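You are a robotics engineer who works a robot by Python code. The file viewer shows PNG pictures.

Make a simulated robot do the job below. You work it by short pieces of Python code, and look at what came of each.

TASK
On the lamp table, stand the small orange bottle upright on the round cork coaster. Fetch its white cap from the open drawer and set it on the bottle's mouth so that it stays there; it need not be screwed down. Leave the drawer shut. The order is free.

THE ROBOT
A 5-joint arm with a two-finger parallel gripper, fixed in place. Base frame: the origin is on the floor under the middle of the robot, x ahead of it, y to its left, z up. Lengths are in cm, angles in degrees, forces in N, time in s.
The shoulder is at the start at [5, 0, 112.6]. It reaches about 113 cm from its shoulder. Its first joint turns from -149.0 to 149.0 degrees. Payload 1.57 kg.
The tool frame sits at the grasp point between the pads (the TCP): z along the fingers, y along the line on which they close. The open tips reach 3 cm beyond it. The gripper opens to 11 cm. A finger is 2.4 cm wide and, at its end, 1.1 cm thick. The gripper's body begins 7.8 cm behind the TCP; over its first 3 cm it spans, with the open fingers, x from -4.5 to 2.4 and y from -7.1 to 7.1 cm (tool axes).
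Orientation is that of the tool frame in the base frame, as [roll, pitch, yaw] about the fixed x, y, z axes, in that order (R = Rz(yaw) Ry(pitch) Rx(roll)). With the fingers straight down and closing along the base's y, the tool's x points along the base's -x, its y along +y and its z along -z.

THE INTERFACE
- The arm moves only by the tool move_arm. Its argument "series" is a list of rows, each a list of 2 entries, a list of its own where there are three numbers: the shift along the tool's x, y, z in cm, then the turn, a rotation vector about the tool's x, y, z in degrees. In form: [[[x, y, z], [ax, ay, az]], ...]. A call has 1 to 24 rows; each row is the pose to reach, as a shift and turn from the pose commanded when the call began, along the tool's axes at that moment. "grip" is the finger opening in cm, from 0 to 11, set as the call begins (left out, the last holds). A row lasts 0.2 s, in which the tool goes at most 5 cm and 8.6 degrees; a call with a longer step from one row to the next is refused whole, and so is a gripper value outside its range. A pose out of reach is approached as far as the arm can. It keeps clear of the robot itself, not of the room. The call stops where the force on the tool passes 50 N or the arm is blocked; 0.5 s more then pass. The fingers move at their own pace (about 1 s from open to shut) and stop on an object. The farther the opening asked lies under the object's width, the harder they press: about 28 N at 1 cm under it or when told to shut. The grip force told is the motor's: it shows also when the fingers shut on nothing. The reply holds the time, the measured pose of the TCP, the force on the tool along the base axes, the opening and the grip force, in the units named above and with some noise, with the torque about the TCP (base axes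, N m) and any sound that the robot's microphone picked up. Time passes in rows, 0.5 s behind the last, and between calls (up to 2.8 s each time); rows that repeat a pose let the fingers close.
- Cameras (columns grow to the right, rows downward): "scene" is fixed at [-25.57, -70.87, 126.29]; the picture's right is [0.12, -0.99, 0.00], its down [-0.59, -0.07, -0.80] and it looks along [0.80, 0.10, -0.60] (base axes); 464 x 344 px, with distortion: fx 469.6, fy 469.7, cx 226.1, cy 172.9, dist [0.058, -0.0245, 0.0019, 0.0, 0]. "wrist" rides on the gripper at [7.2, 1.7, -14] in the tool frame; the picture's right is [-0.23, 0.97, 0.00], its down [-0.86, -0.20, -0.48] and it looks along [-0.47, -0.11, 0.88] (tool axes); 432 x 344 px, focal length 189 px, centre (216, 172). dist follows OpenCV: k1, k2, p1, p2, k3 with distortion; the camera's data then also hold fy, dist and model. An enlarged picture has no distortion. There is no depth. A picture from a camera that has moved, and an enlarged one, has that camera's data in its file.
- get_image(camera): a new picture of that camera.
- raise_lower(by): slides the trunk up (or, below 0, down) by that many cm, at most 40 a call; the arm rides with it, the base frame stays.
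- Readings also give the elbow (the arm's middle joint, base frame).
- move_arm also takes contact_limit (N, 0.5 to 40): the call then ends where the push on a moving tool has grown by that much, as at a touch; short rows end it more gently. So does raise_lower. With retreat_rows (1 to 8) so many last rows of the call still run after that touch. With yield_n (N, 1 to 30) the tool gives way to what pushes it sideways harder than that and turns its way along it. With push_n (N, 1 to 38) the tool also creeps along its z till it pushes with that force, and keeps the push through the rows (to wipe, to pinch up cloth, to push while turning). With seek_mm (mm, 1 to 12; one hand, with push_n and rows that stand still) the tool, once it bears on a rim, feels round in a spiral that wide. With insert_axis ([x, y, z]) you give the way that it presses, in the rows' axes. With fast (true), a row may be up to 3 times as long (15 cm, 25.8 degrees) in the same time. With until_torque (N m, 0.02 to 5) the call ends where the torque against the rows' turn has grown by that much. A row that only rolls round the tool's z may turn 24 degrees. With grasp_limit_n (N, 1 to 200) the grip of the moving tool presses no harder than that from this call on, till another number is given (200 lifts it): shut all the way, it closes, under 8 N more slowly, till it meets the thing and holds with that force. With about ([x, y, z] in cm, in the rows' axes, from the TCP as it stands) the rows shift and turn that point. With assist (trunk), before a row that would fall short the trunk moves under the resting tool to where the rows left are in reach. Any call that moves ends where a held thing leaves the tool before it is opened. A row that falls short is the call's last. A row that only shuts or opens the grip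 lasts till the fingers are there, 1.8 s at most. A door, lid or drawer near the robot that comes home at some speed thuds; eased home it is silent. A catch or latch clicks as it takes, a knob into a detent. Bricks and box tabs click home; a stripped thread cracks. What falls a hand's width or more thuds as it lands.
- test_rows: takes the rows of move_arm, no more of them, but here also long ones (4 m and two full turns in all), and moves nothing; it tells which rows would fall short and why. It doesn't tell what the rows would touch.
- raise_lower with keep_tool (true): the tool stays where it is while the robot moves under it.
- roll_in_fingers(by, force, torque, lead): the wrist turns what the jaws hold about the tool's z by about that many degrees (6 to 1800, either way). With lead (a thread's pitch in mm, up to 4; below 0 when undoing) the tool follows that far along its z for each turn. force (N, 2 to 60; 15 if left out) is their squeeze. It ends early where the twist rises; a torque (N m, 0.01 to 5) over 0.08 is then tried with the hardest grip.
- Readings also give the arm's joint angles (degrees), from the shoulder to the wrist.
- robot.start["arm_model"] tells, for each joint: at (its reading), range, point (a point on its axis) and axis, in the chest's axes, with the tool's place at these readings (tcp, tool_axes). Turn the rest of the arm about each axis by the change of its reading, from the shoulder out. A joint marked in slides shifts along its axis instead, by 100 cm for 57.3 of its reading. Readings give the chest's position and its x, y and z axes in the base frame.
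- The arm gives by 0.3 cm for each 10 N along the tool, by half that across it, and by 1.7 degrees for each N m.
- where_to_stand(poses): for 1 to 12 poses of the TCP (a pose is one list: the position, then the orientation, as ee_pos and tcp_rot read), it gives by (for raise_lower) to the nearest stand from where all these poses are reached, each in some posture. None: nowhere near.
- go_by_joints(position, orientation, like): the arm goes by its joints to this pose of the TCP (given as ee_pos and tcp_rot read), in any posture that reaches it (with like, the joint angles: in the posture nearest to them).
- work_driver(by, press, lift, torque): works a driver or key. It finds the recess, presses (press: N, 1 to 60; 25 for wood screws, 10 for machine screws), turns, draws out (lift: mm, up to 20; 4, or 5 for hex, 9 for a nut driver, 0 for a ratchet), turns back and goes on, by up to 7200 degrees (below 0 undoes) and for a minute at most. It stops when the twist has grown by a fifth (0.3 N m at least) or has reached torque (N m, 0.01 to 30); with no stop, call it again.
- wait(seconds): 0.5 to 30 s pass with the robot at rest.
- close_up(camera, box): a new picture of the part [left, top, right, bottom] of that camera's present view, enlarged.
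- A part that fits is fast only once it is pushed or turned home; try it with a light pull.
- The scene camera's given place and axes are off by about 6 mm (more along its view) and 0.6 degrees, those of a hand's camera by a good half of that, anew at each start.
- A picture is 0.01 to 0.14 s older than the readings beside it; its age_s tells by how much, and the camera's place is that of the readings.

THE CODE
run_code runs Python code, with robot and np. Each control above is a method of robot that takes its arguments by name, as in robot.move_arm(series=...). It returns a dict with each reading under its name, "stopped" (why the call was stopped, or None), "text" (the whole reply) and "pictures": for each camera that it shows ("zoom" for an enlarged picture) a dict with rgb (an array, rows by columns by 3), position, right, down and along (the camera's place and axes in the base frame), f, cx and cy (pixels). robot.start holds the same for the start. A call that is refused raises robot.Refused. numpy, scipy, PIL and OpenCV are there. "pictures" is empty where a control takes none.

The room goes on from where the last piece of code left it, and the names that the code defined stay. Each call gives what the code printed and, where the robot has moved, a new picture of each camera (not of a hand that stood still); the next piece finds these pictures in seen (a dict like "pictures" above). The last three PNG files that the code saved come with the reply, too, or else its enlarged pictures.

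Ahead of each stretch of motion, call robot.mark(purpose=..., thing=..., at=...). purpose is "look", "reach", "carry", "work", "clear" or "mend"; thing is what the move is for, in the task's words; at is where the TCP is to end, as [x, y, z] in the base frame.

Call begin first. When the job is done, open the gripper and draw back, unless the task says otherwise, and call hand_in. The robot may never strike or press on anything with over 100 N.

Request:
begin()

```text
The code runs in /workdir/runs/start0.
time_s: 0.0
ee_pos: [3.35, -58.88, 88.74]
tcp_rot: [-180.0, 0.0, 180.0]
force: [0.7, -0.1, -0.3]
ft_torque: [0.04, 0.02, 0.01]
width: 10.99
grasp_force: 0.1
joint angles: [91.5, 0.0, 0.0, 3.9, 0.0, -90.0, -91.5]
elbow: [3.63, -48.93, 112.3]
trunk travel left (down, up): [-62.1, 34.9]
chest position: [-0.04, 0.02, 112.53]
chest axes: [[1.0, 0.0, 0.0002], [0.0, 1.0, 0.0], [-0.0002, 0.0, 1.0]]
at 0 s; pictures: scene, wrist
```

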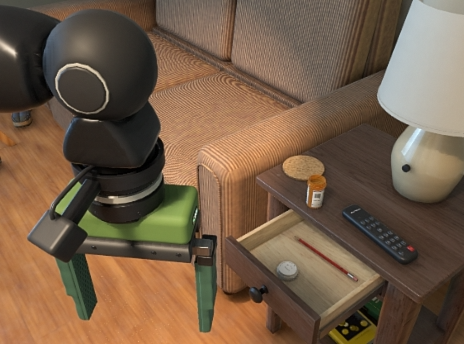

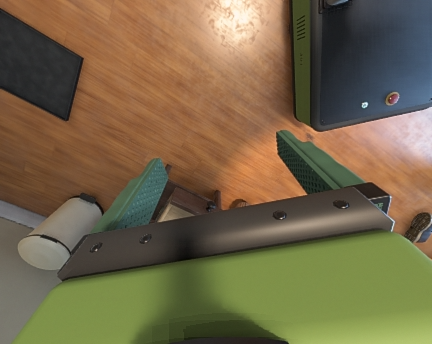

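```python
import pprint, cv2
from PIL import Image
s=robot.start
for k,v in s.items():
    if k!='pictures': print(k, v)
for c,p in s['pictures'].items():
    print(c,{k:v for k,v in p.items() if k!='rgb'})
z1=robot.close_up(camera='scene',box=[220,130,450,344])
z2=robot.close_up(camera='scene',box=[270,145,347,215])
z3=robot.close_up(camera='scene',box=[240,240,317,315])
for z in (z1,z2,z3):
    print(z['text']); print({k:v for k,v in z['pictures']['zoom'].items() if k!='rgb'}, z['pictures']['zoom']['rgb'].shape)
```

```text
stopped None
text time_s: 0.0
ee_pos: [3.35, -58.88, 88.74]
tcp_rot: [-180.0, 0.0, 180.0]
force: [0.7, -0.1, -0.3]
ft_torque: [0.04, 0.02, 0.01]
width: 10.99
grasp_force: 0.1
joint angles: [91.5, 0.0, 0.0, 3.9, 0.0, -90.0, -91.5]
elbow: [3.63, -48.93, 112.3]
trunk travel left (down, up): [-62.1, 34.9]
chest position: [-0.04, 0.02, 112.53]
chest axes: [[1.0, 0.0, 0.0002], [0.0, 1.0, 0.0], [-0.0002, 0.0, 1.0]]
time_s 0.0
ee_pos [3.35, -58.88, 88.74]
tcp_rot [-180.0, 0.0, 180.0]
force [0.7, -0.1, -0.3]
ft_torque [0.04, 0.02, 0.01]
width 10.99
grasp_force 0.1
joint angles [91.5, 0.0, 0.0, 3.9, 0.0, -90.0, -91.5]
elbow [3.63, -48.93, 112.3]
trunk travel left (down, up) [-62.1, 34.9]
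chest position [-0.04, 0.02, 112.53]
chest axes [[1.0, 0.0, 0.0002], [0.0, 1.0, 0.0], [-0.0002, 0.0, 1.0]]
arm_model {'at': [91.51, 0.0, 0.0, 3.94, -0.01, -89.95, -91.49], 'range': [[-147.0, 147.0], [0.0, 0.0], [0.0, 0.0], [0.0, 22.0], [-164.0, 164.0], [-115.0, 115.0], [-172.0, 172.0]], 'point': [[5.02, 0.0, -10.99], [5.03, 0.0, 0.01], [3.97, -39.98, 0.02], [3.74, -48.86, 0.02], [3.74, -48.86, 0.02], [3.48, -58.85, 0.02], [3.48, -58.86, -6.48]], 'axis': [[-0.0002, 0.0, -1.0], [0.0, 0.0, 0.0], [0.0, 0.0, 0.0], [-0.0263, -0.9997, 0.0], [-0.0263, -0.9997, 0.0], [-0.9997, 0.0263, 0.0004], [-0.0005, -0.0008, -1.0]], 'slides': [False, False, False, True, False, False, False], 'tcp': [3.47, -58.87, -23.78], 'tool_axes': [[-1.0, 0.0002, 0.0005], [0.0002, 1.0, -0.0008], [-0.0005, -0.0008, -1.0]]}
scene {'position': array([-25.57, -70.87, 126.29]), 'right': array([ 0.1241, -0.9923,  0.    ]), 'down': array([-0.5926, -0.0741, -0.8021]), 'along': array([ 0.7959,  0.0995, -0.5972]), 'f': 469.6, 'cx': 226.1, 'cy': 172.9, 'fy': 469.7, 'dist': array([ 0.058 , -0.0245,  0.0019,  0.    ,  0.    ]), 'model': 'radial', 'age_s': 0.039}
wrist {'position': array([ -3.76, -57.13, 102.73]), 'right': array([ 0.2269,  0.9739, -0.0019]), 'down': array([ 0.8556, -0.1983,  0.4782]), 'along': array([ 0.4653, -0.1101, -0.8783]), 'f': 188.9, 'cx': 216.0, 'cy': 172.0, 'age_s': 0.052}
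1.64 times; it has an f, cx and cy of its own
{'position': array([-25.57, -70.87, 126.29]), 'right': array([ 0.1241, -0.9923,  0.    ]), 'down': array([-0.5926, -0.0741, -0.8021]), 'along': array([ 0.7959,  0.0995, -0.5972]), 'f': 769.4, 'cx': 75.6, 'cy': 70.1, 'age_s': 0.039} (348, 464, 3)
4.97 times; it has an f, cx and cy of its own
{'position': array([-25.57, -70.87, 126.29]), 'right': array([ 0.1241, -0.9923,  0.    ]), 'down': array([-0.5926, -0.0741, -0.8021]), 'along': array([ 0.7959,  0.0995, -0.5972]), 'f': 2336.2, 'cx': -176.9, 'cy': 138.7, 'age_s': 0.039} (348, 464, 3)
4.68 times; it has an f, cx and cy of its own
{'position': array([-25.57, -70.87, 126.29]), 'right': array([ 0.1241, -0.9923,  0.    ]), 'down': array([-0.5926, -0.0741, -0.8021]), 'along': array([ 0.7959,  0.0995, -0.5972]), 'f': 2196.7, 'cx': -12.2, 'cy': -312.3, 'age_s': 0.039} (348, 464, 3)
at 0 s; pictures: 002_zoom.png, 003_zoom.png, 004_zoom.png
```

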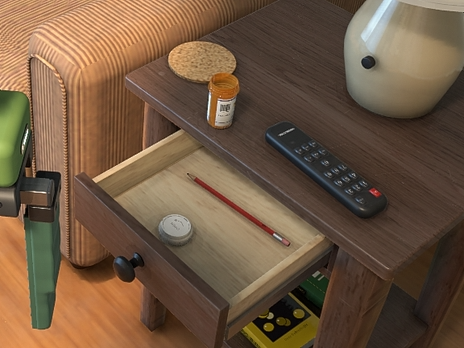

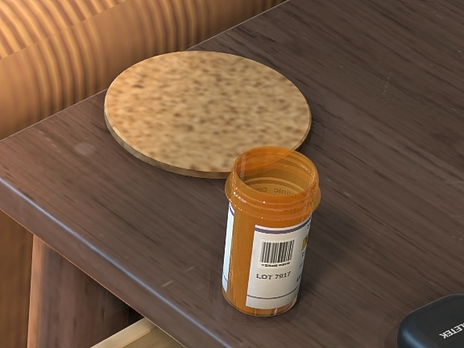

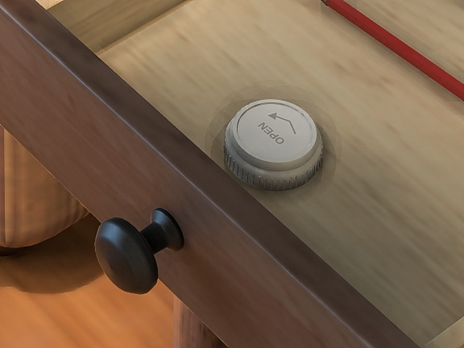

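```python
def ray(p,u,v):
    if 'dist' in p and p.get('dist') is not None:
        K=np.array([[p['f'],0,p['cx']],[0,p.get('fy',p['f']),p['cy']],[0,0,1]])
        x,y=cv2.undistortPoints(np.array([[[u,v]]],float),K,np.array(p['dist'],float))[0,0]
    else:
        x=(u-p['cx'])/p['f']; y=(v-p['cy'])/p['f']
    d=np.array(p['right'])*x+np.array(p['down'])*y+np.array(p['along'])
    return np.array(p['position'],float), d/np.linalg.norm(d)
def onz(p,u,v,z):
    o,d=ray(p,u,v); return o+d*(z-o[2])/d[2]
def proj(p,X):
    X=np.atleast_2d(np.array(X,float))-p['position']
    c=np.stack([X@p['right'],X@p['down'],X@p['along']],1)
    if 'dist' in p and p.get('dist') is not None:
        K=np.array([[p['f'],0,p['cx']],[0,p.get('fy',p['f']),p['cy']],[0,0,1]])
        return cv2.projectPoints(c,np.zeros(3),np.zeros(3),K,np.array(p['dist'],float))[0][:,0]
    return np.stack([p['cx']+p['f']*c[:,0]/c[:,2],p['cy']+p['f']*c[:,1]/c[:,2]],1)
def save(p,name,k=2):
    im=p['rgb'] if isinstance(p,dict) else p
    Image.fromarray(cv2.resize(np.ascontiguousarray(im),None,fx=k,fy=k,interpolation=cv2.INTER_CUBIC)).save(name)
Z1=z1['pictures']['zoom'];Z2=z2['pictures']['zoom'];Z3=z3['pictures']['zoom']
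S0=s['pictures']['scene']
save(Z1,'z1.png',3)
save(S0,'s0.png',3)
print(onz(Z1,153,328,0))
for z in (50,55,60,65):
    print(z,onz(Z1,126,75,z),onz(Z1,388,268,z),onz(Z2,207,110,z),onz(Z2,260,290,z))
```

```text
[ 6.33439940e+01 -7.45390508e+01 -1.42108547e-14]
50 [ 75.79249967 -66.56006151  50.        ] [  40.30946222 -101.48658556   50.        ] [ 81.40332224 -79.00770233  50.        ] [ 66.18409356 -81.54960437  50.        ]
55 [ 69.14926335 -66.84253225  55.        ] [ 35.99176251 -99.47999324  55.        ] [ 74.39235605 -78.47436229  55.        ] [ 60.17058632 -80.84966962  55.        ]
60 [ 62.50602704 -67.12500299  60.        ] [ 31.67406279 -97.47340093  60.        ] [ 67.38138985 -77.94102225  60.        ] [ 54.15707907 -80.14973487  60.        ]
65 [ 55.86279073 -67.40747372  65.        ] [ 27.35636308 -95.46680861  65.        ] [ 60.37042365 -77.40768221  65.        ] [ 48.14357182 -79.44980013  65.        ]
at 0 s; pictures: z1.png, s0.png
```

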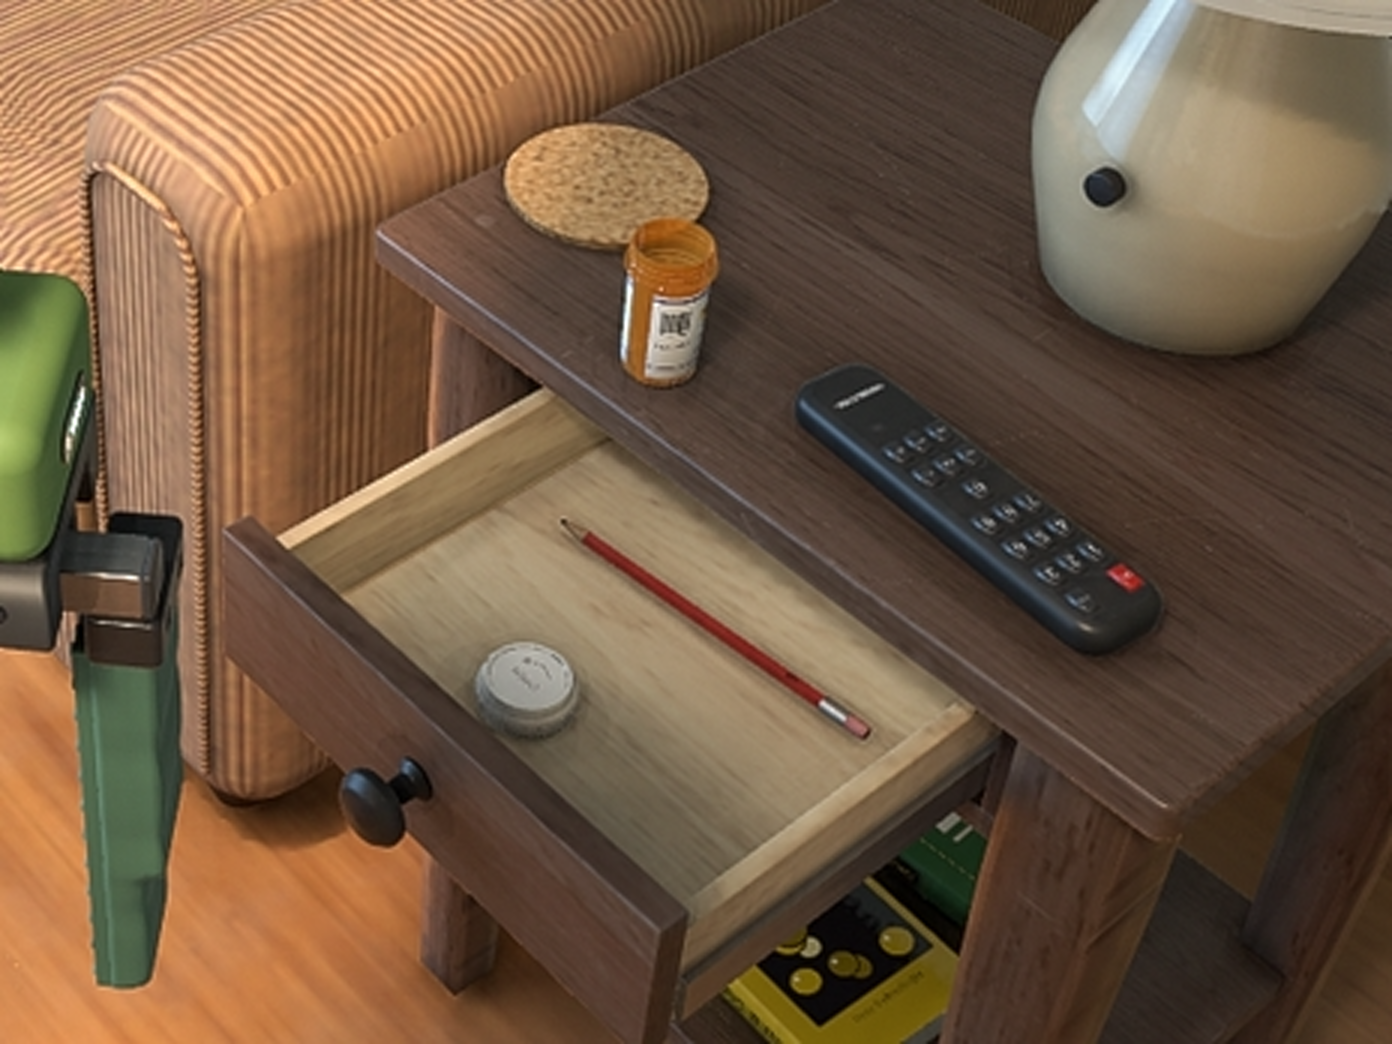

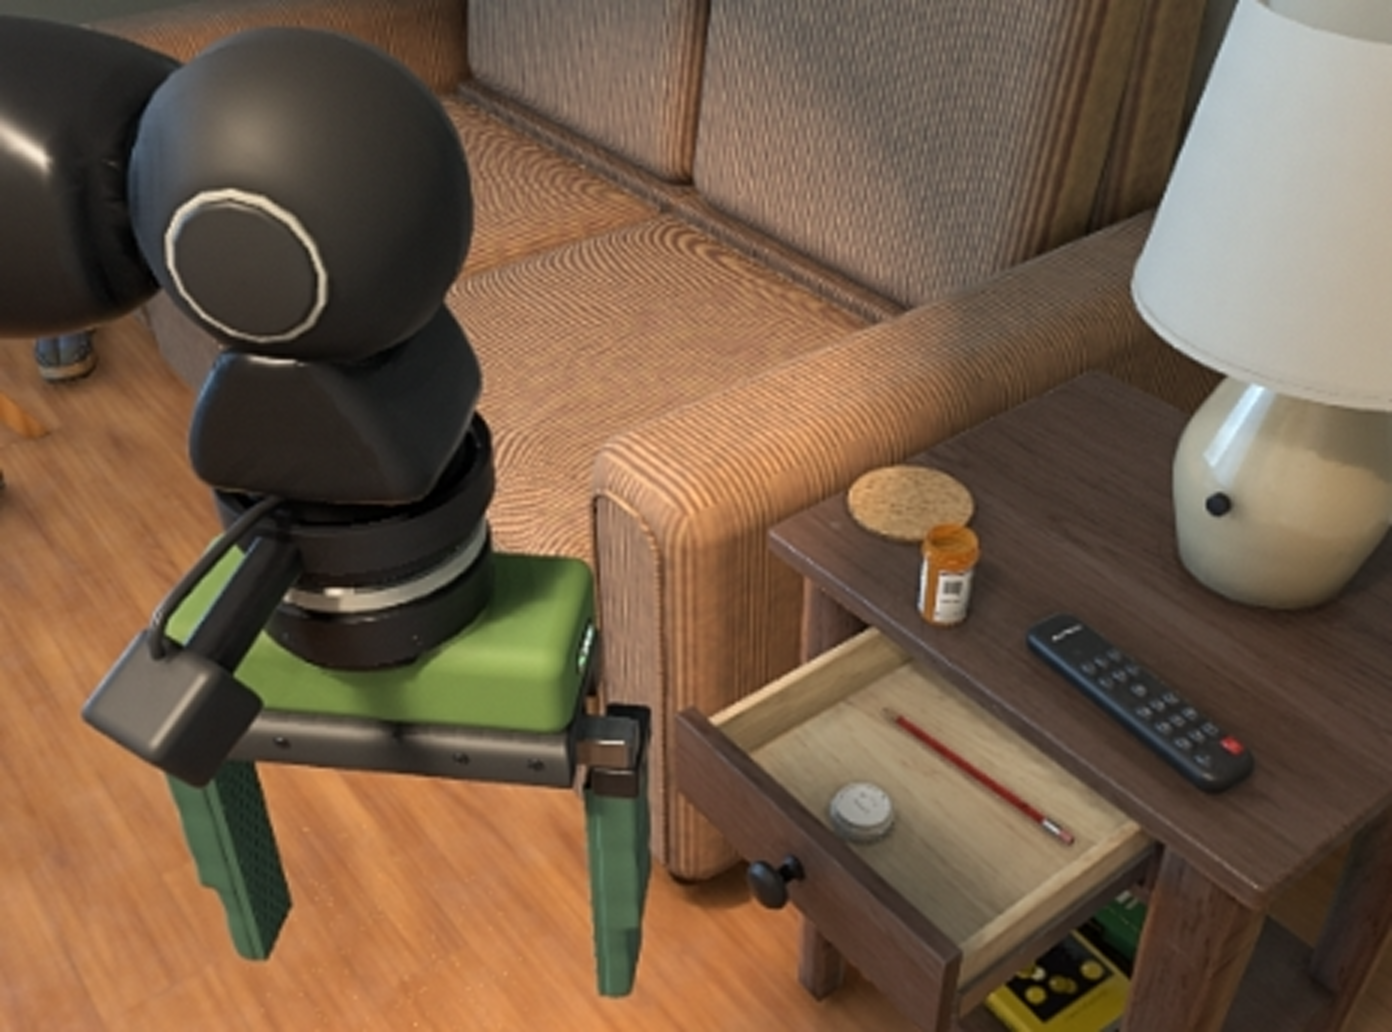

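```python
w1=robot.close_up(camera='wrist',box=[150,155,250,235])['pictures']['zoom']
save(w1,'w1.png',2)
a=robot.close_up(camera='scene',box=[215,195,292,253])['pictures']['zoom']
b=robot.close_up(camera='scene',box=[245,286,322,344])['pictures']['zoom']
save(a,'a.png',2);save(b,'b.png',2)
print({k:v for k,v in w1.items() if k!='rgb'})
```

```text
{'position': array([ -3.76, -57.13, 102.73]), 'right': array([ 0.2269,  0.9739, -0.0019]), 'down': array([ 0.8556, -0.1983,  0.4782]), 'along': array([ 0.4653, -0.1101, -0.8783]), 'f': 812.5, 'cx': 284.8, 'cy': 73.1, 'age_s': 0.052}
at 0 s; pictures: w1.png, a.png, b.png
```

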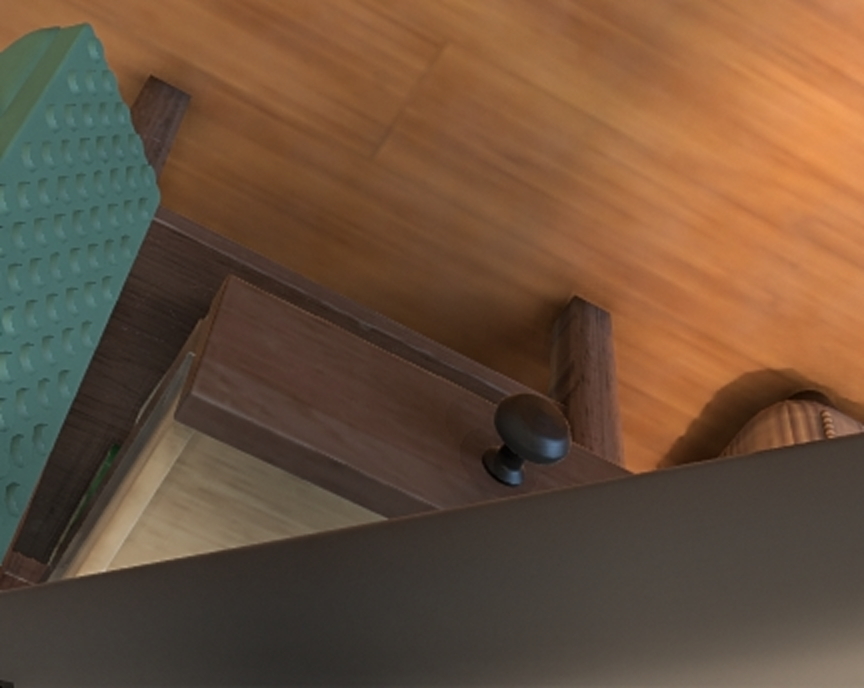

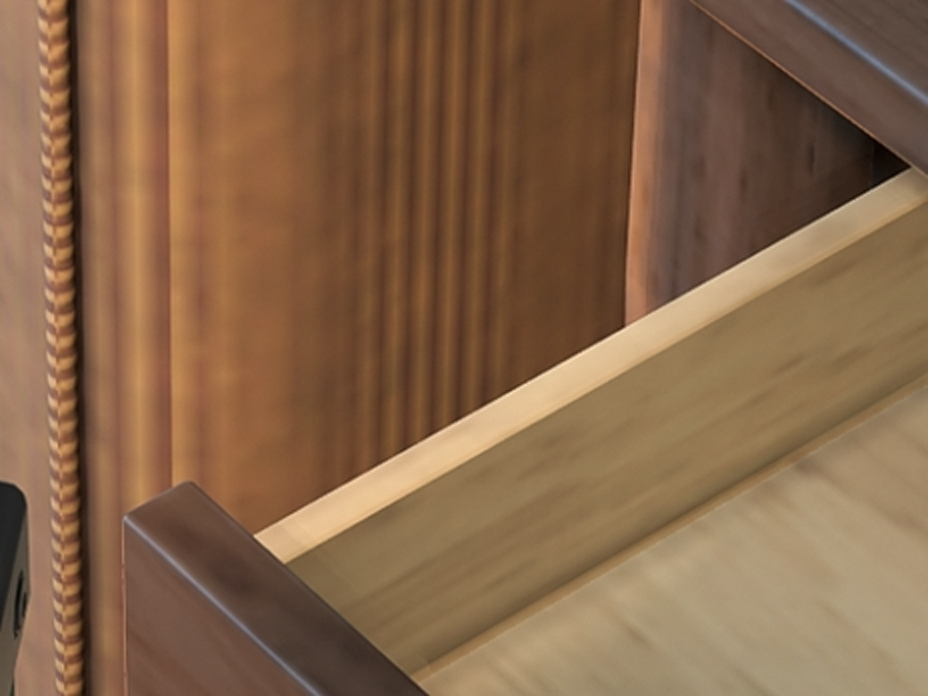

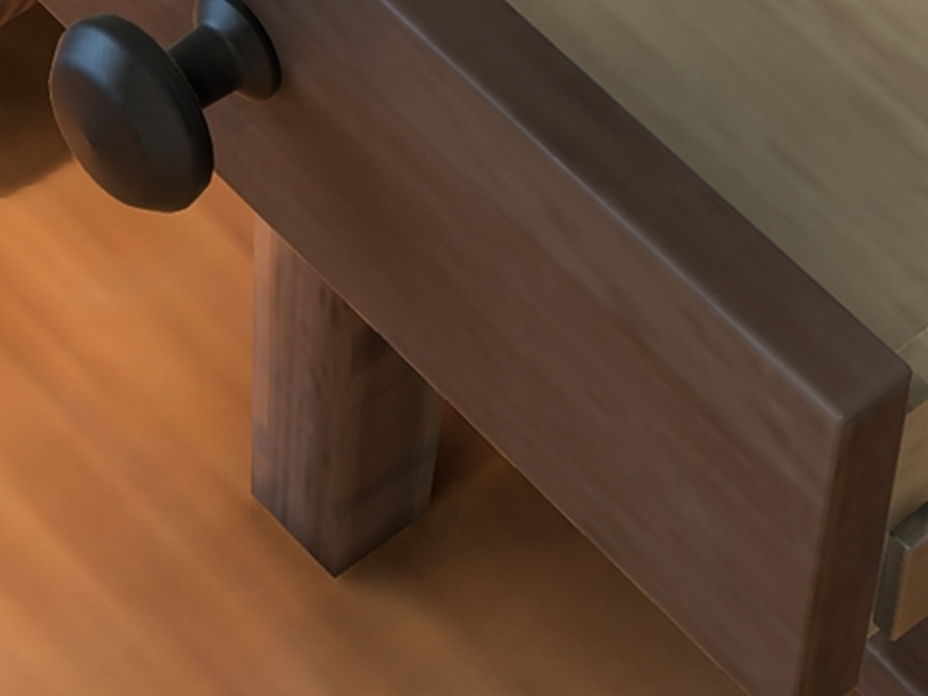

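```python
def tri(obs):
    A=np.zeros((3,3));B=np.zeros(3);rs=[]
    for p,u,v in obs:
        o,d=ray(p,u,v);M=np.eye(3)-np.outer(d,d);A+=M;B+=M@o;rs.append((o,M))
    X=np.linalg.solve(A,B)
    return X.round(2),[round(float(np.linalg.norm(M@(X-o))),2) for o,M in rs]
print('foot',tri([(b,337/2,577/2),(w1,576/2,295/2)]),onz(b,337/2,577/2,0),onz(w1,576/2,295/2,0))
print('foot l',onz(b,252/2,492/2,0),onz(w1,611/2,313/2,0))
print('foot R',onz(w1,151/2,75/2,0),onz(w1,191/2,96/2,0))
print('corner',tri([(b,842/2,418/2),(w1,190/2,394/2)]))
print('corner in',tri([(b,912/2,372/2),(w1,175/2,418/2)]))
print('knob',tri([(b,130/2,112/2),(w1,532/2,428/2)]))
for z in (52,54,56): print(z,onz(a,125/2,517/2,z),onz(b,842/2,418/2,z))
```

```text
foot (array([ 73.69, -74.82, -16.02]), [0.03, 0.03]) [ 6.24803990e+01 -7.43682848e+01 -1.42108547e-14] [ 63.27336516 -72.44651569   0.        ]
foot l [ 64.73837064 -72.07416959   0.        ] [ 65.47772705 -70.21713908   0.        ]
foot R [ 38.45865723 -97.39706507   0.        ] [ 40.66403201 -95.20968854   0.        ]
corner (array([ 30.9 , -80.68,  51.06]), [0.15, 0.15])
corner in (array([ 32.16, -81.84,  50.69]), [0.14, 0.14])
knob (array([ 39.74, -69.08,  45.69]), [0.11, 0.11])
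52 [ 49.29947572 -61.338449    52.        ] [ 30.00906923 -80.5139105   52.        ]
54 [ 47.28387535 -61.59505287  54.        ] [ 28.512796   -80.25428174  54.        ]
56 [ 45.26827498 -61.85165675  56.        ] [ 27.01652276 -79.99465297  56.        ]
at 0 s; pictures: none, as the robot has not moved
```

```python
from scipy.spatial.transform import Rotation as Rot, Slerp
def Rof(rpy): return Rot.from_euler('xyz',rpy,degrees=True)
def Rtilt(az,tilt):
    # fingers lean outward towards azimuth az; camera on the near/under side
    a=np.radians(az);t=np.radians(tilt)
    h=np.array([np.cos(a),np.sin(a),0]);up=np.array([0,0,1.])
    z=h*np.sin(t)-up*np.cos(t); x=-h*np.cos(t)-up*np.sin(t); y=np.cross(z,x)
    return Rot.from_matrix(np.stack([x,y,z],1))
CP=np.array(s['ee_pos'],float);CR=Rof(s['tcp_rot'])
def rel(P,R,P0=None,R0=None):
    P0=CP if P0 is None else P0; R0=CR if R0 is None else R0
    return [list(map(float,R0.inv().apply(np.array(P,float)-P0))),list(map(float,(R0.inv()*R).as_rotvec(degrees=True)))]
for dz in (3,6,10,20):
    print(dz,robot.test_rows(series=[[[0,0,dz],[0,0,0]]])['text'])
print(robot.test_rows(series=[rel([40,-65,80],Rtilt(-50,33))])['text'])
for P in ([70,-78,63],[56.5,-80.4,63],[42,-78,52]):
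    print(P,robot.where_to_stand(poses=[list(P)+list(Rtilt(-50,33).as_euler('xyz',degrees=True))])['text'])
```

```text
3 would fall short: row 1 (row 1: the arm can't take that pose from this posture; short by 3.0 cm and 0.0 degrees; no clear posture reaches the last pose from here; with assist the robot looks for a place from which the rows are in reach)
6 would fall short: row 1 (row 1: the arm can't take that pose from this posture; short by 6.0 cm and 0.0 degrees; no clear posture reaches the last pose from here; with assist the robot looks for a place from which the rows are in reach)
10 would fall short: row 1 (row 1: the arm can't take that pose from this posture; short by 9.9 cm and 0.0 degrees; the last pose is in reach with the trunk moved by -10.0 cm; with assist the robot looks for a place from which the rows are in reach)
20 would fall short: row 1 (row 1: the arm can't take that pose from this posture; short by 19.9 cm and 0.0 degrees; the last pose is in reach with the trunk moved by -20.0 cm; with assist the robot looks for a place from which the rows are in reach)
would fall short: row 1 (row 1: the arm can't take that pose from this posture; short by 37.6 cm and 58.0 degrees; no clear posture reaches the last pose from here; with assist the robot looks for a place from which the rows are in reach)
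[70, -78, 63] by: None
[56.5, -80.4, 63] by: None
[42, -78, 52] by: None
at 0 s; pictures: scene, wrist
```

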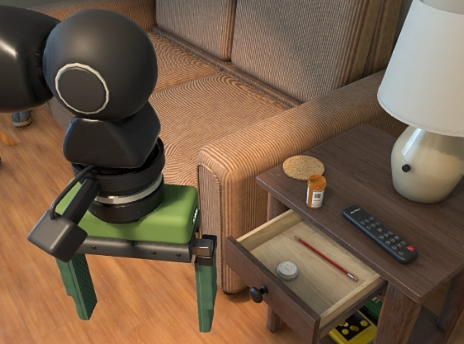

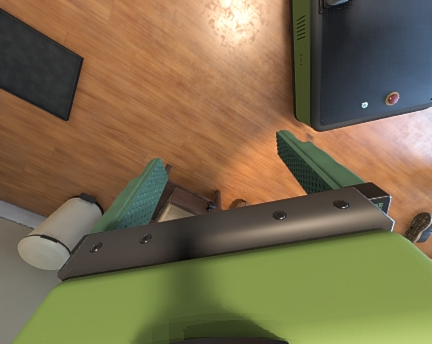

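```python
AM=s['arm_model']
def fk(q,chest=None):
    chest=np.array(s['chest position'],float) if chest is None else np.array(chest,float)
    P=np.array(AM['tcp'],float);R=np.array(AM['tool_axes'],float).T
    for i in range(6,-1,-1):
        ax=np.array(AM['axis'][i],float)
        if np.linalg.norm(ax)<.5: continue
        ax/=np.linalg.norm(ax);d=q[i]-AM['at'][i]
        if AM['slides'][i]: P=P+ax*d*100/57.3
        else:
            r=Rot.from_rotvec(ax*d,degrees=True);o=np.array(AM['point'][i],float)
            P=o+r.apply(P-o);R=r.as_matrix()@R
    return P+chest,Rot.from_matrix(R)
LW=23.8
def wristc(P,R): return np.array(P,float)-R.apply([0,0,LW])
from scipy.optimize import least_squares
def ik(P,R,q0=None):
    q0=[50,10,0,-60,0,0] if q0 is None else q0
    def f(x):
        p,r=fk([x[0],0,0,x[1],x[2],x[3],x[4]],np.array(s['chest position'])+[0,0,x[5]])
        return np.r_[p-P,(r*R.inv()).as_rotvec(degrees=True)]
    o=least_squares(f,q0);return o.x.round(2)
for P,az in (([70,-78,63],-50),([56.5,-80.4,63],-57),([42,-78,52],-64),([40,-65,80],-62)):
    print(P,ik(np.array(P,float),Rtilt(az,33)))
for q in ([91.5,0,0,10,0,-90,-91.5],[70,0,0,10,0,-90,-91.5],[70,0,0,10,0,-70,-91.5],[70,0,0,10,0,-70,-40],[62,0,0,12,0,-57,0],[50,0,0,21,0,-57,0],[62,0,0,12,10,-57,0]):
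    P,R=fk(q)
    print(q,P.round(1),R.as_euler('xyz',degrees=True).round(1),robot.test_rows(series=[rel(P,R)])['text'],robot.where_to_stand(poses=[list(P-[0,0,20])+list(R.as_euler('xyz',degrees=True))])['text'])
```

```text
[70, -78, 63] [ 50.23  20.97   0.17 -56.99  -0.27 -29.58]
[56.5, -80.4, 63] [ 57.42  17.5    0.29 -56.99  -0.5  -29.58]
[42, -78, 52] [ 64.74  12.26   0.5  -56.99  -0.88 -40.58]
[40, -65, 80] [ 61.64   5.09  -0.22 -56.99   0.43 -12.59]
[91.5, 0, 0, 10, 0, -90, -91.5] [  3.2 -69.4  88.7] [ 180.   -0. -180.] every row is in reach by: -20.0
[70, 0, 0, 10, 0, -90, -91.5] [ 28.7 -65.2  88.7] [ 180.    -0.  -158.5] every row is in reach by: -20.0
[70, 0, 0, 10, 0, -70, -91.5] [ 31.5 -72.9  90.2] [-160.    -0.5 -158.6] would fall short: row 1 (row 1: the arm can't take that pose from this posture; short by 27.0 cm and 25.0 degrees; another posture of the arm reaches the last pose; with assist the robot looks for a place from which the rows are in reach) by: -20.0
[70, 0, 0, 10, 0, -70, -40] [ 31.5 -72.9  90.2] [-166.8   15.2  151.8] would fall short: row 1 (row 1: the arm can't take that pose from this posture; short by 27.1 cm and 31.0 degrees; another posture of the arm reaches the last pose; with assist the robot looks for a place from which the rows are in reach) by: -20.0
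[62, 0, 0, 12, 0, -57, 0] [ 45.3 -75.8  92.6] [-180.   33.  118.] would fall short: row 1 (row 1: the arm can't take that pose from this posture; short by 43.2 cm and 65.0 degrees; another posture of the arm reaches the last pose; with assist the robot looks for a place from which the rows are in reach) by: -20.0
[50, 0, 0, 21, 0, -57, 0] [ 70.3 -77.8  92.6] [-180.   33.  130.] would fall short: row 1 (row 1: the arm can't take that pose from this posture; short by 66.0 cm and 56.0 degrees; another posture of the arm reaches the last pose; with assist the robot looks for a place from which the rows are in reach) by: None
[62, 0, 0, 12, 10, -57, 0] [ 48.4 -74.2  92.9] [168.1  32.4 111.6] would fall short: row 1 (row 1: the arm can't take that pose from this posture; short by 45.4 cm and 69.0 degrees; another posture of the arm reaches the last pose; with assist the robot looks for a place from which the rows are in reach) by: -20.0
at 0 s; pictures: scene, wrist
```

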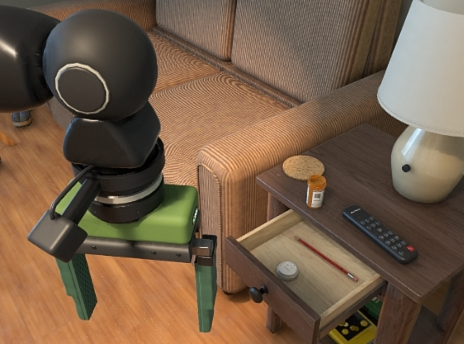

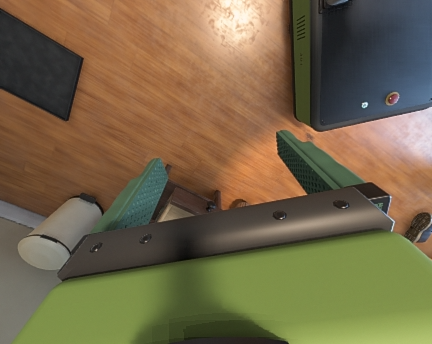

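```python
def onplane(p,u,v,X0,n):
    o,d=ray(p,u,v);n=np.array(n,float);return o+d*((np.array(X0)-o)@n)/(d@n)
for zt in (53,55,57):
    A=onz(a,125/2,517/2,zt);B=onz(b,842/2,418/2,zt)
    e=(A-B)/np.linalg.norm(A-B);n=np.array([e[1],-e[0],0])
    Bi=onz(b,912/2,372/2,zt)
    W=onplane(a,287/2,563/2,Bi,n)
    F=onplane(a,700/2,520/2,W,e)
    cap=onz(Z3,274,133,F[2]+1.7)
    print(zt,'e',e.round(3),'width',np.linalg.norm(A-B).round(1),'thick',((Bi-B)@n).round(2),'wall top',W.round(1),'floor',F.round(1),'cap',cap.round(1),'from inner face',((cap-Bi)@n).round(1),'diam',(np.linalg.norm(cap-Z3['position'])*99/Z3['f']).round(2))
def jrows(q0,q1,n,ease=True,P0=None,R0=None,chest=None):
    rows=[]
    for i in range(1,n+1):
        t=i/n
        if ease: t=0.5*t+0.5*(0.5-0.5*np.cos(np.pi*t))
        P,R=fk(np.array(q0)+(np.array(q1)-np.array(q0))*t,chest)
        rows.append(rel(P,R,P0,R0))
    return rows
q0=AM['at']
P0,R0=fk(q0)
for q1 in ([58,0,0,12,0,-55,0],[50,0,0,21,0,-57,0],[50,0,0,21.8,0,-57,0]):
    print(robot.test_rows(series=jrows(q0,q1,20,P0=P0,R0=R0))['text'])
```

```text
53 e [0.709 0.705 0.   ] width 26.8 thick 1.45 wall top [ 47.3 -64.5  53.2] floor [ 54.6 -72.   48. ] cap [ 44.2 -75.4  49.7] from inner face 5.5 diam 4.67
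55 e [0.709 0.705 0.   ] width 26.1 thick 1.41 wall top [ 45.3 -64.7  55.2] floor [ 52.5 -71.9  50.1] cap [ 42.2 -75.3  51.8] from inner face 5.3 diam 4.54
57 e [0.709 0.705 0.   ] width 25.4 thick 1.37 wall top [ 43.3 -64.9  57.2] floor [ 50.3 -71.9  52.3] cap [ 40.3 -75.1  54. ] from inner face 5.2 diam 4.41
every row is in reach
every row is in reach
would fall short: row 20 (row 20: joint 2 at its end (1 is at the shoulder); short by 0.7 cm and 0.0 degrees; no clear posture reaches the last pose from here; with assist the robot looks for a place from which the rows are in reach)
at 0 s; pictures: scene, wrist
```

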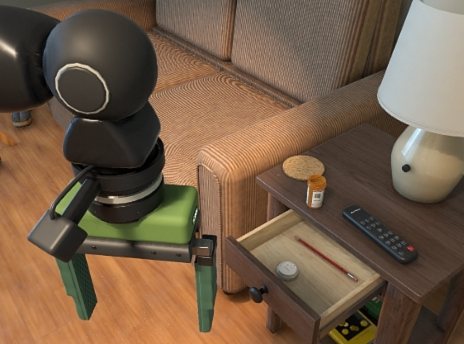

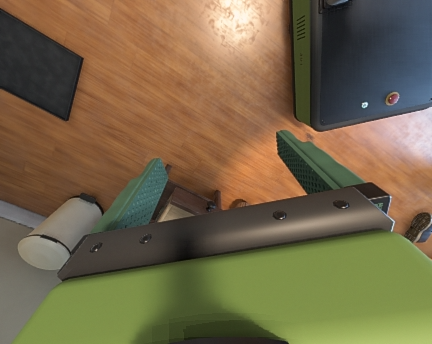

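```python
print('lamp',onz(S0,424,183,58).round(1))
last=s
def Q(r): return np.array(r['joint angles'],float)
def show(r): print(r['text'])
robot.mark(purpose='reach',thing='small orange bottle',at=[56.5,-80.4,62.5])
r=robot.raise_lower(by=-18);show(r)
q0=Q(r);P0,R0=fk(q0,r['chest position'])
q1=[59,0,0,6.5,0,-55,0]
rows=jrows(q0,q1,16,P0=P0,R0=R0,chest=r['chest position'])
t=robot.test_rows(series=rows)['text'];print(t)
if 'every row' in t:
    r=robot.move_arm(series=rows,grip=8);show(r)
last=r
```

```text
lamp [  67.3 -106.    58. ]
time_s: 2.5
ee_pos: [3.32, -58.86, 70.68]
tcp_rot: [-180.0, 0.0, 180.0]
force: [0.3, -0.5, -0.2]
ft_torque: [0.0, -0.02, 0.0]
width: 10.99
grasp_force: 0.0
joint angles: [91.6, 0.0, 0.0, 3.9, 0.0, -90.0, -91.5]
elbow: [3.69, -48.8, 94.58]
trunk travel left (down, up): [-44.1, 52.9]
chest position: [-0.04, 0.04, 94.49]
chest axes: [[1.0, 0.0, 0.0002], [0.0, 1.0, 0.0], [-0.0002, 0.0, 1.0]]
every row is in reach
time_s: 6.2
ee_pos: [44.64, -66.02, 75.11]
tcp_rot: [-179.8, 35.1, 121.0]
force: [-0.9, 0.1, -0.5]
ft_torque: [-0.01, -0.03, -0.02]
width: 8.02
grasp_force: 0.1
joint angles: [58.9, 0.0, 0.0, 6.5, -0.3, -54.9, 0.2]
elbow: [32.67, -45.77, 94.47]
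joints allow a turn about the tool's z of: [170.0, -170.0]
trunk travel left (down, up): [-44.1, 52.9]
chest position: [0.06, -0.04, 94.65]
chest axes: [[1.0, 0.0, 0.0002], [0.0, 1.0, 0.0], [-0.0002, 0.0, 1.0]]
at 6 s; pictures: scene, wrist
```

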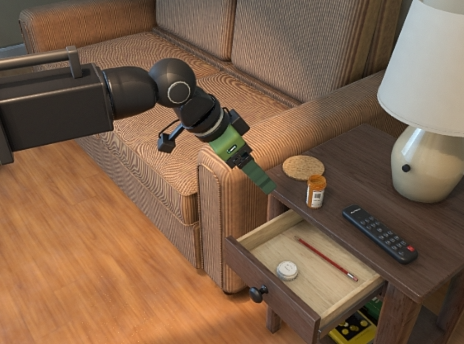

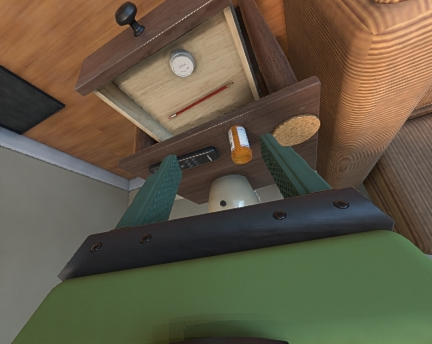

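```python
def zoom(cam,box,name=None,k=2):
    p=robot.close_up(camera=cam,box=box)['pictures']['zoom']
    if name: save(p,name,k)
    return p
WA=seen['wrist']
wa1=zoom('wrist',[204,117,276,174],'wa1.png')
wa2=zoom('wrist',[146,35,218,92],'wa2.png')
wa3=zoom('wrist',[258,100,330,157],'wa3.png')
wa4=zoom('wrist',[60,0,340,222])
rA=last
print({k:v for k,v in wa1.items() if k!='rgb'})
```

```text
{'position': array([ 38.93, -53.3 ,  82.54]), 'right': array([0.9314, 0.3404, 0.1286]), 'down': array([ 0.0487, -0.4667,  0.8831]), 'along': array([ 0.3606, -0.8163, -0.4513]), 'f': 1133.7, 'cx': 72.0, 'cy': 331.0, 'age_s': 0.02}
at 6 s; pictures: wa1.png, wa2.png, wa3.png
```

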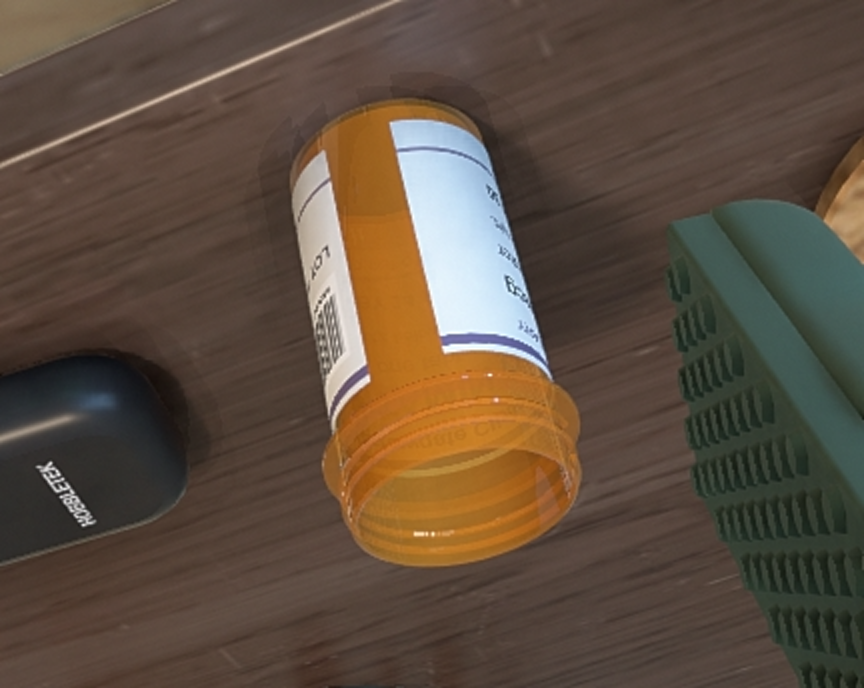

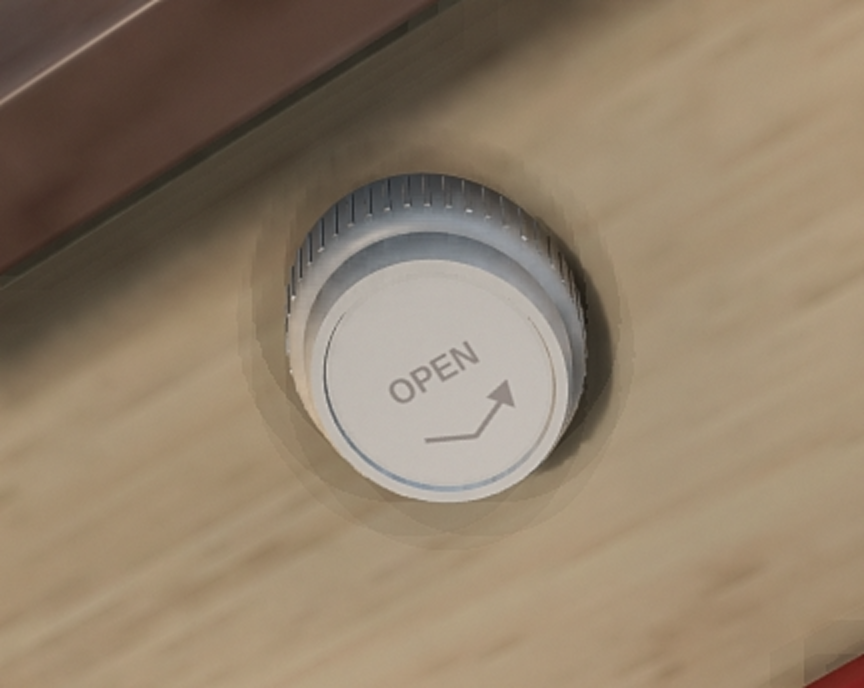

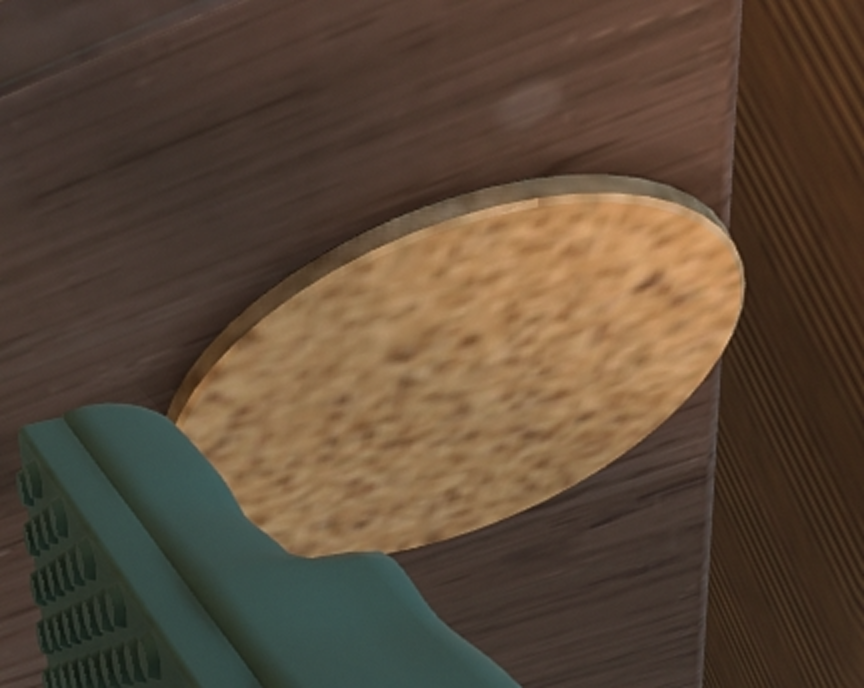

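```python
save(wa4,'wa4.png',3)
sb=zoom('scene',[270,150,347,208],'sb.png')
sc=zoom('scene',[248,240,325,298],'sc.png')
```

```text
at 6 s; pictures: wa4.png, sb.png, sc.png
```

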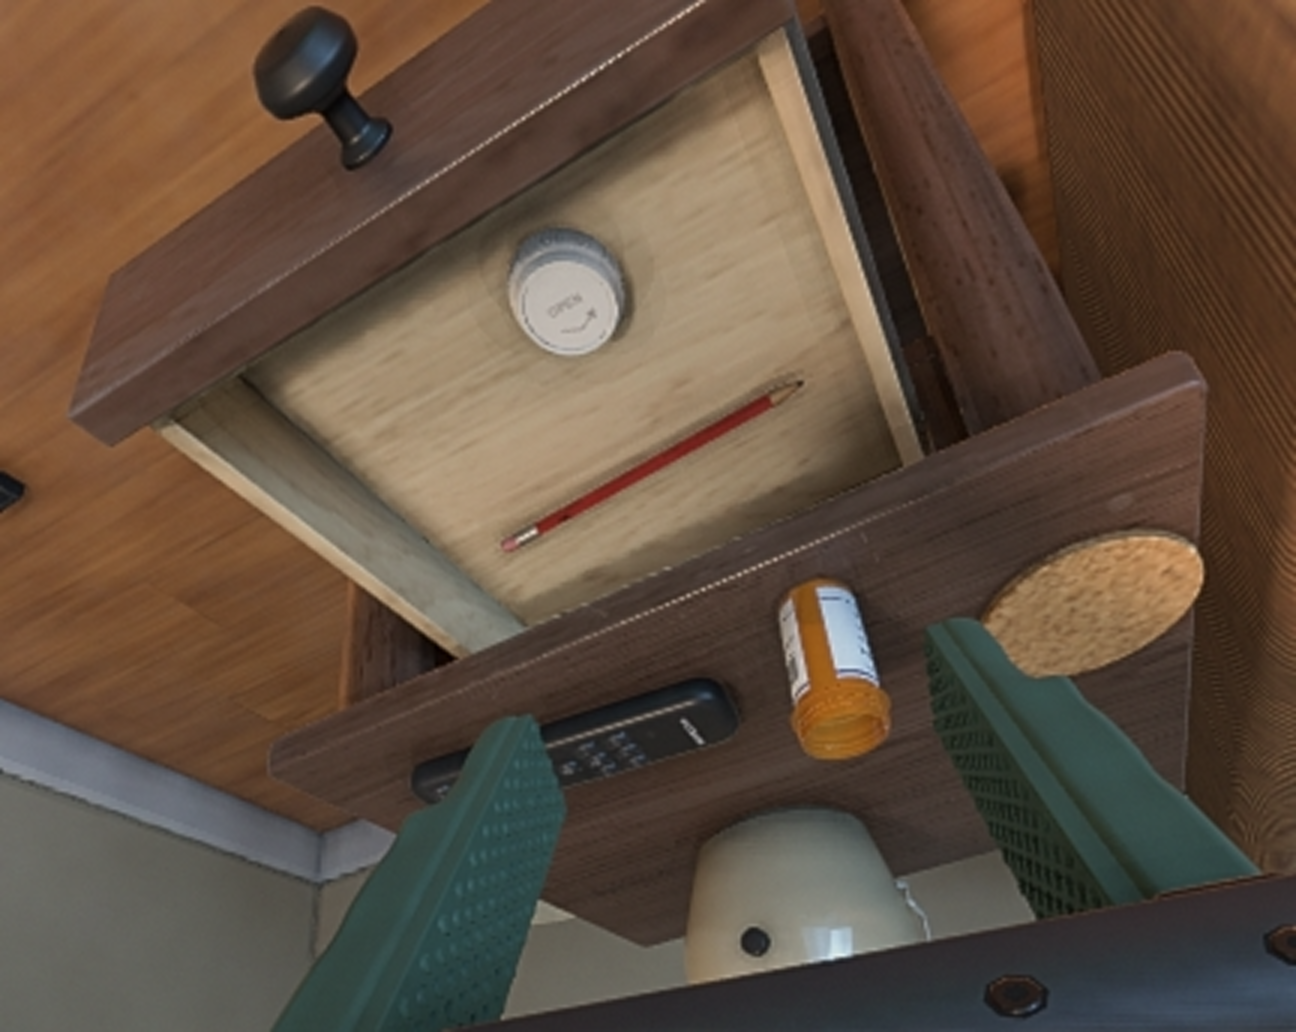

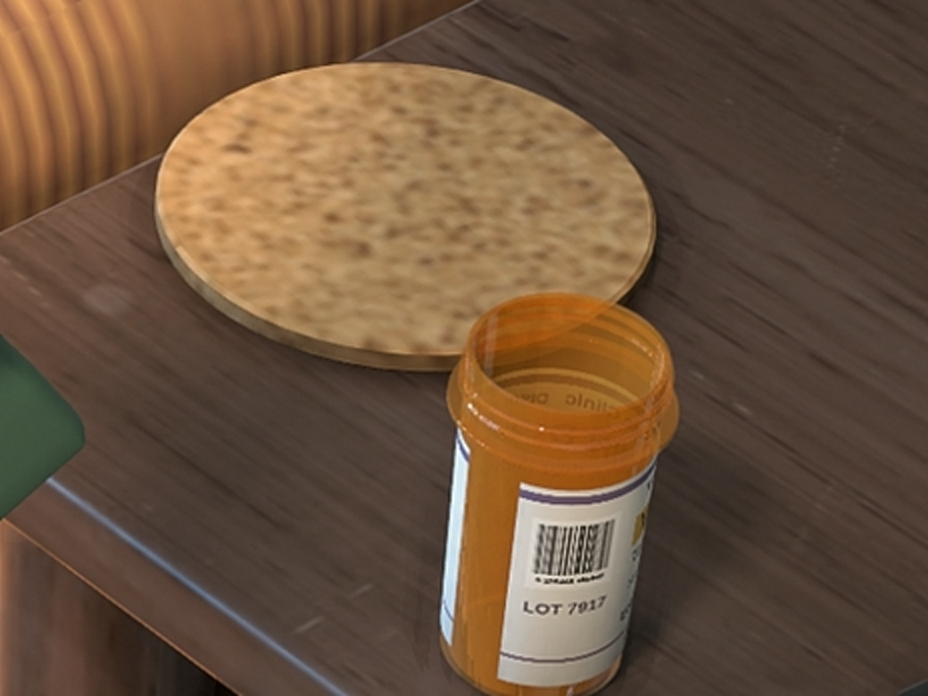

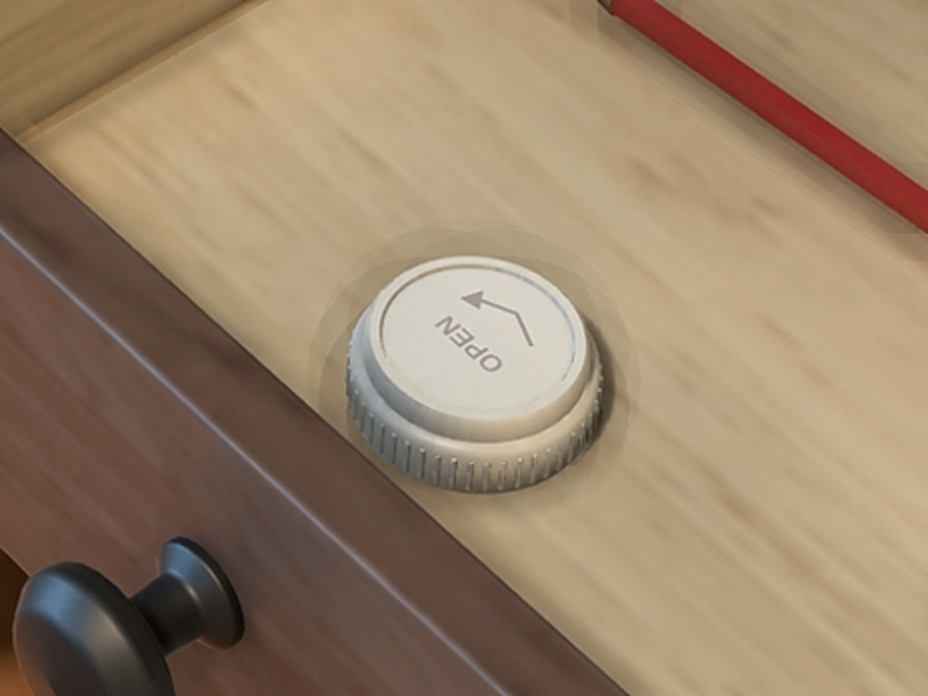

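```python
OBS={
'tip':[(wa2,510/2,380/2),(sc,460/2,298/2)],
'tail':[(wa2,426/2,441/2),(sc,532/2,346/2)],
'bend':[(wa2,476/2,436/2),(sc,517/2,312/2)],
'lab1':[(wa1,370/2,381/2),(sb,521/2,483/2)],
'lab2':[(wa1,326/2,151/2),(sb,498/2,677/2)],
'lab4':[(wa1,390/2,123/2),(sb,451/2,645/2)],
'spot':[(wa3,530/2,103/2),(sb,105/2,297/2)],
'cspot':[(wa3,650/2,282/2),(sb,238/2,148/2)],
'ptip':[(wa4,803/3,383/3),(Z1,561/3,520/3)],
'pend':[(wa4,503/3,547/3),(Z1,868/3,734/3)],
'dcorner':[(wa4,72/3,413/3),(b,842/2,418/2),(w1,190/2,394/2)],
'button':[(wa4,755/3,942/3),(Z1,1103/3,187/3)],
'tl':[(wa4,1203/3,385/3),(Z1,378/3,231/3)],
'tr':[(wa4,270/3,772/3),(Z1,1170/3,808/3)],
'foot':[(b,337/2,577/2),(w1,576/2,295/2)],
'knob':[(wa4,305/3,62/3),(b,130/2,112/2),(w1,532/2,428/2)],
}
for k,o in OBS.items(): print(k,tri(o))
def isscene(p): return np.linalg.norm(np.array(p['position'])-S0['position'])<.1
def corr(p,x):
    q=dict(p);M=np.stack([p['right'],p['down'],p['along']],1)
    d=x[:6] if isscene(p) else x[6:12]
    q['position']=np.array(p['position'])+M@d[:3]
    M2=M@Rot.from_rotvec(d[3:],degrees=True).as_matrix()
    q['right'],q['down'],q['along']=M2.T
    return q
def ba(OBS,extra=None):
    keys=list(OBS);X0=np.array([tri(OBS[k])[0] for k in keys])
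    def f(x):
        X=dict(zip(keys,x[12:].reshape(-1,3)));res=[]
        for k in keys:
            for p,u,v in OBS[k]:
                sg=np.hypot(1.0,p['f']*0.0012)
                res+=list((proj(corr(p,x),X[k])[0]-[u-.25,v-.25])/sg)
        res+=list(x[:12]/np.array([.4,.4,.7,.4,.4,.4,.25,.25,.35,.25,.25,.25]))
        res.append(X['foot'][2]/.2);res.append((X['tl'][2]-X['tr'][2])/.2);res.append((X['spot'][2]-X['tl'][2])/.2)
        res.append((X['tip'][2]-X['tail'][2])/.03);res.append((X['tip'][2]-X['bend'][2])/.03)
        if extra: res+=extra(x,X)
        return np.array(res)
    o=least_squares(f,np.r_[np.zeros(12),X0.ravel()],loss='soft_l1',f_scale=2)
    C=np.linalg.inv(o.jac.T@o.jac);sd=np.sqrt(np.diag(C))
    print('cost',o.cost,'cam',o.x[:12].round(2))
    X=dict(zip(keys,o.x[12:].reshape(-1,3)))
    for i,k in enumerate(keys): print(k,X[k].round(2),sd[12+3*i:15+3*i].round(2))
    return o.x[:12],X
xc,X=ba(OBS)
```

```text
tip (array([ 46.09, -74.97,  48.48]), [0.26, 0.26])
tail (array([ 45.02, -76.27,  48.55]), [0.27, 0.27])
bend (array([ 45.77, -75.98,  48.57]), [0.28, 0.28])
lab1 (array([ 55.25, -79.68,  62.65]), [0.06, 0.06])
lab2 (array([ 55.39, -79.76,  57.89]), [0.11, 0.11])
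lab4 (array([ 56.21, -78.9 ,  57.87]), [0.12, 0.12])
spot (array([ 67.73, -72.16,  56.81]), [0.08, 0.08])
cspot (array([ 72.69, -74.77,  57.37]), [0.01, 0.01])
ptip (array([ 56.63, -76.82,  47.14]), [0.22, 0.22])
pend (array([ 44.5 , -90.21,  47.52]), [0.25, 0.25])
dcorner (array([ 28.48, -79.66,  54.27]), [0.29, 0.58, 0.58])
button (array([ 59.69, -98.63,  67.14]), [0.01, 0.01])
tl (array([ 67.22, -66.94,  56.06]), [0.01, 0.01])
tr (array([ 33.38, -98.5 ,  57.65]), [0.14, 0.14])
foot (array([ 73.69, -74.82, -16.02]), [0.03, 0.03])
knob (array([ 35.94, -68.55,  50.35]), [0.28, 0.62, 0.54])
cost 3.024205671173587 cam [-0.11 -0.06  0.69  0.07 -0.5   0.29  0.05 -0.04  0.03  0.12 -0.06  0.06]
tip [ 45.7  -73.9   49.53] [0.2  0.25 0.46]
tail [ 44.68 -75.19  49.53] [0.19 0.25 0.46]
bend [ 45.41 -74.92  49.53] [0.19 0.25 0.46]
lab1 [ 54.5  -78.45  63.38] [0.25 0.31 0.38]
lab2 [ 54.62 -78.5   58.79] [0.25 0.31 0.42]
lab4 [ 55.38 -77.65  58.8 ] [0.26 0.31 0.43]
spot [ 66.03 -71.    58.17] [0.42 0.33 0.46]
cspot [ 70.72 -73.46  58.75] [0.49 0.36 0.49]
ptip [ 55.69 -75.55  48.52] [0.34 0.33 0.58]
pend [ 44.17 -88.79  48.4 ] [0.24 0.33 0.54]
dcorner [ 28.4  -79.04  54.59] [0.17 0.2  0.41]
button [ 58.98 -97.08  67.5 ] [0.32 0.44 0.42]
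tl [ 64.92 -65.79  58.09] [0.43 0.31 0.45]
tr [ 33.4  -97.12  58.07] [0.18 0.33 0.44]
foot [ 6.286e+01 -7.257e+01 -1.000e-02] [0.57 0.37 0.2 ]
knob [ 35.79 -68.04  50.74] [0.19 0.22 0.45]
at 6 s; pictures: none, as the robot has not moved
```

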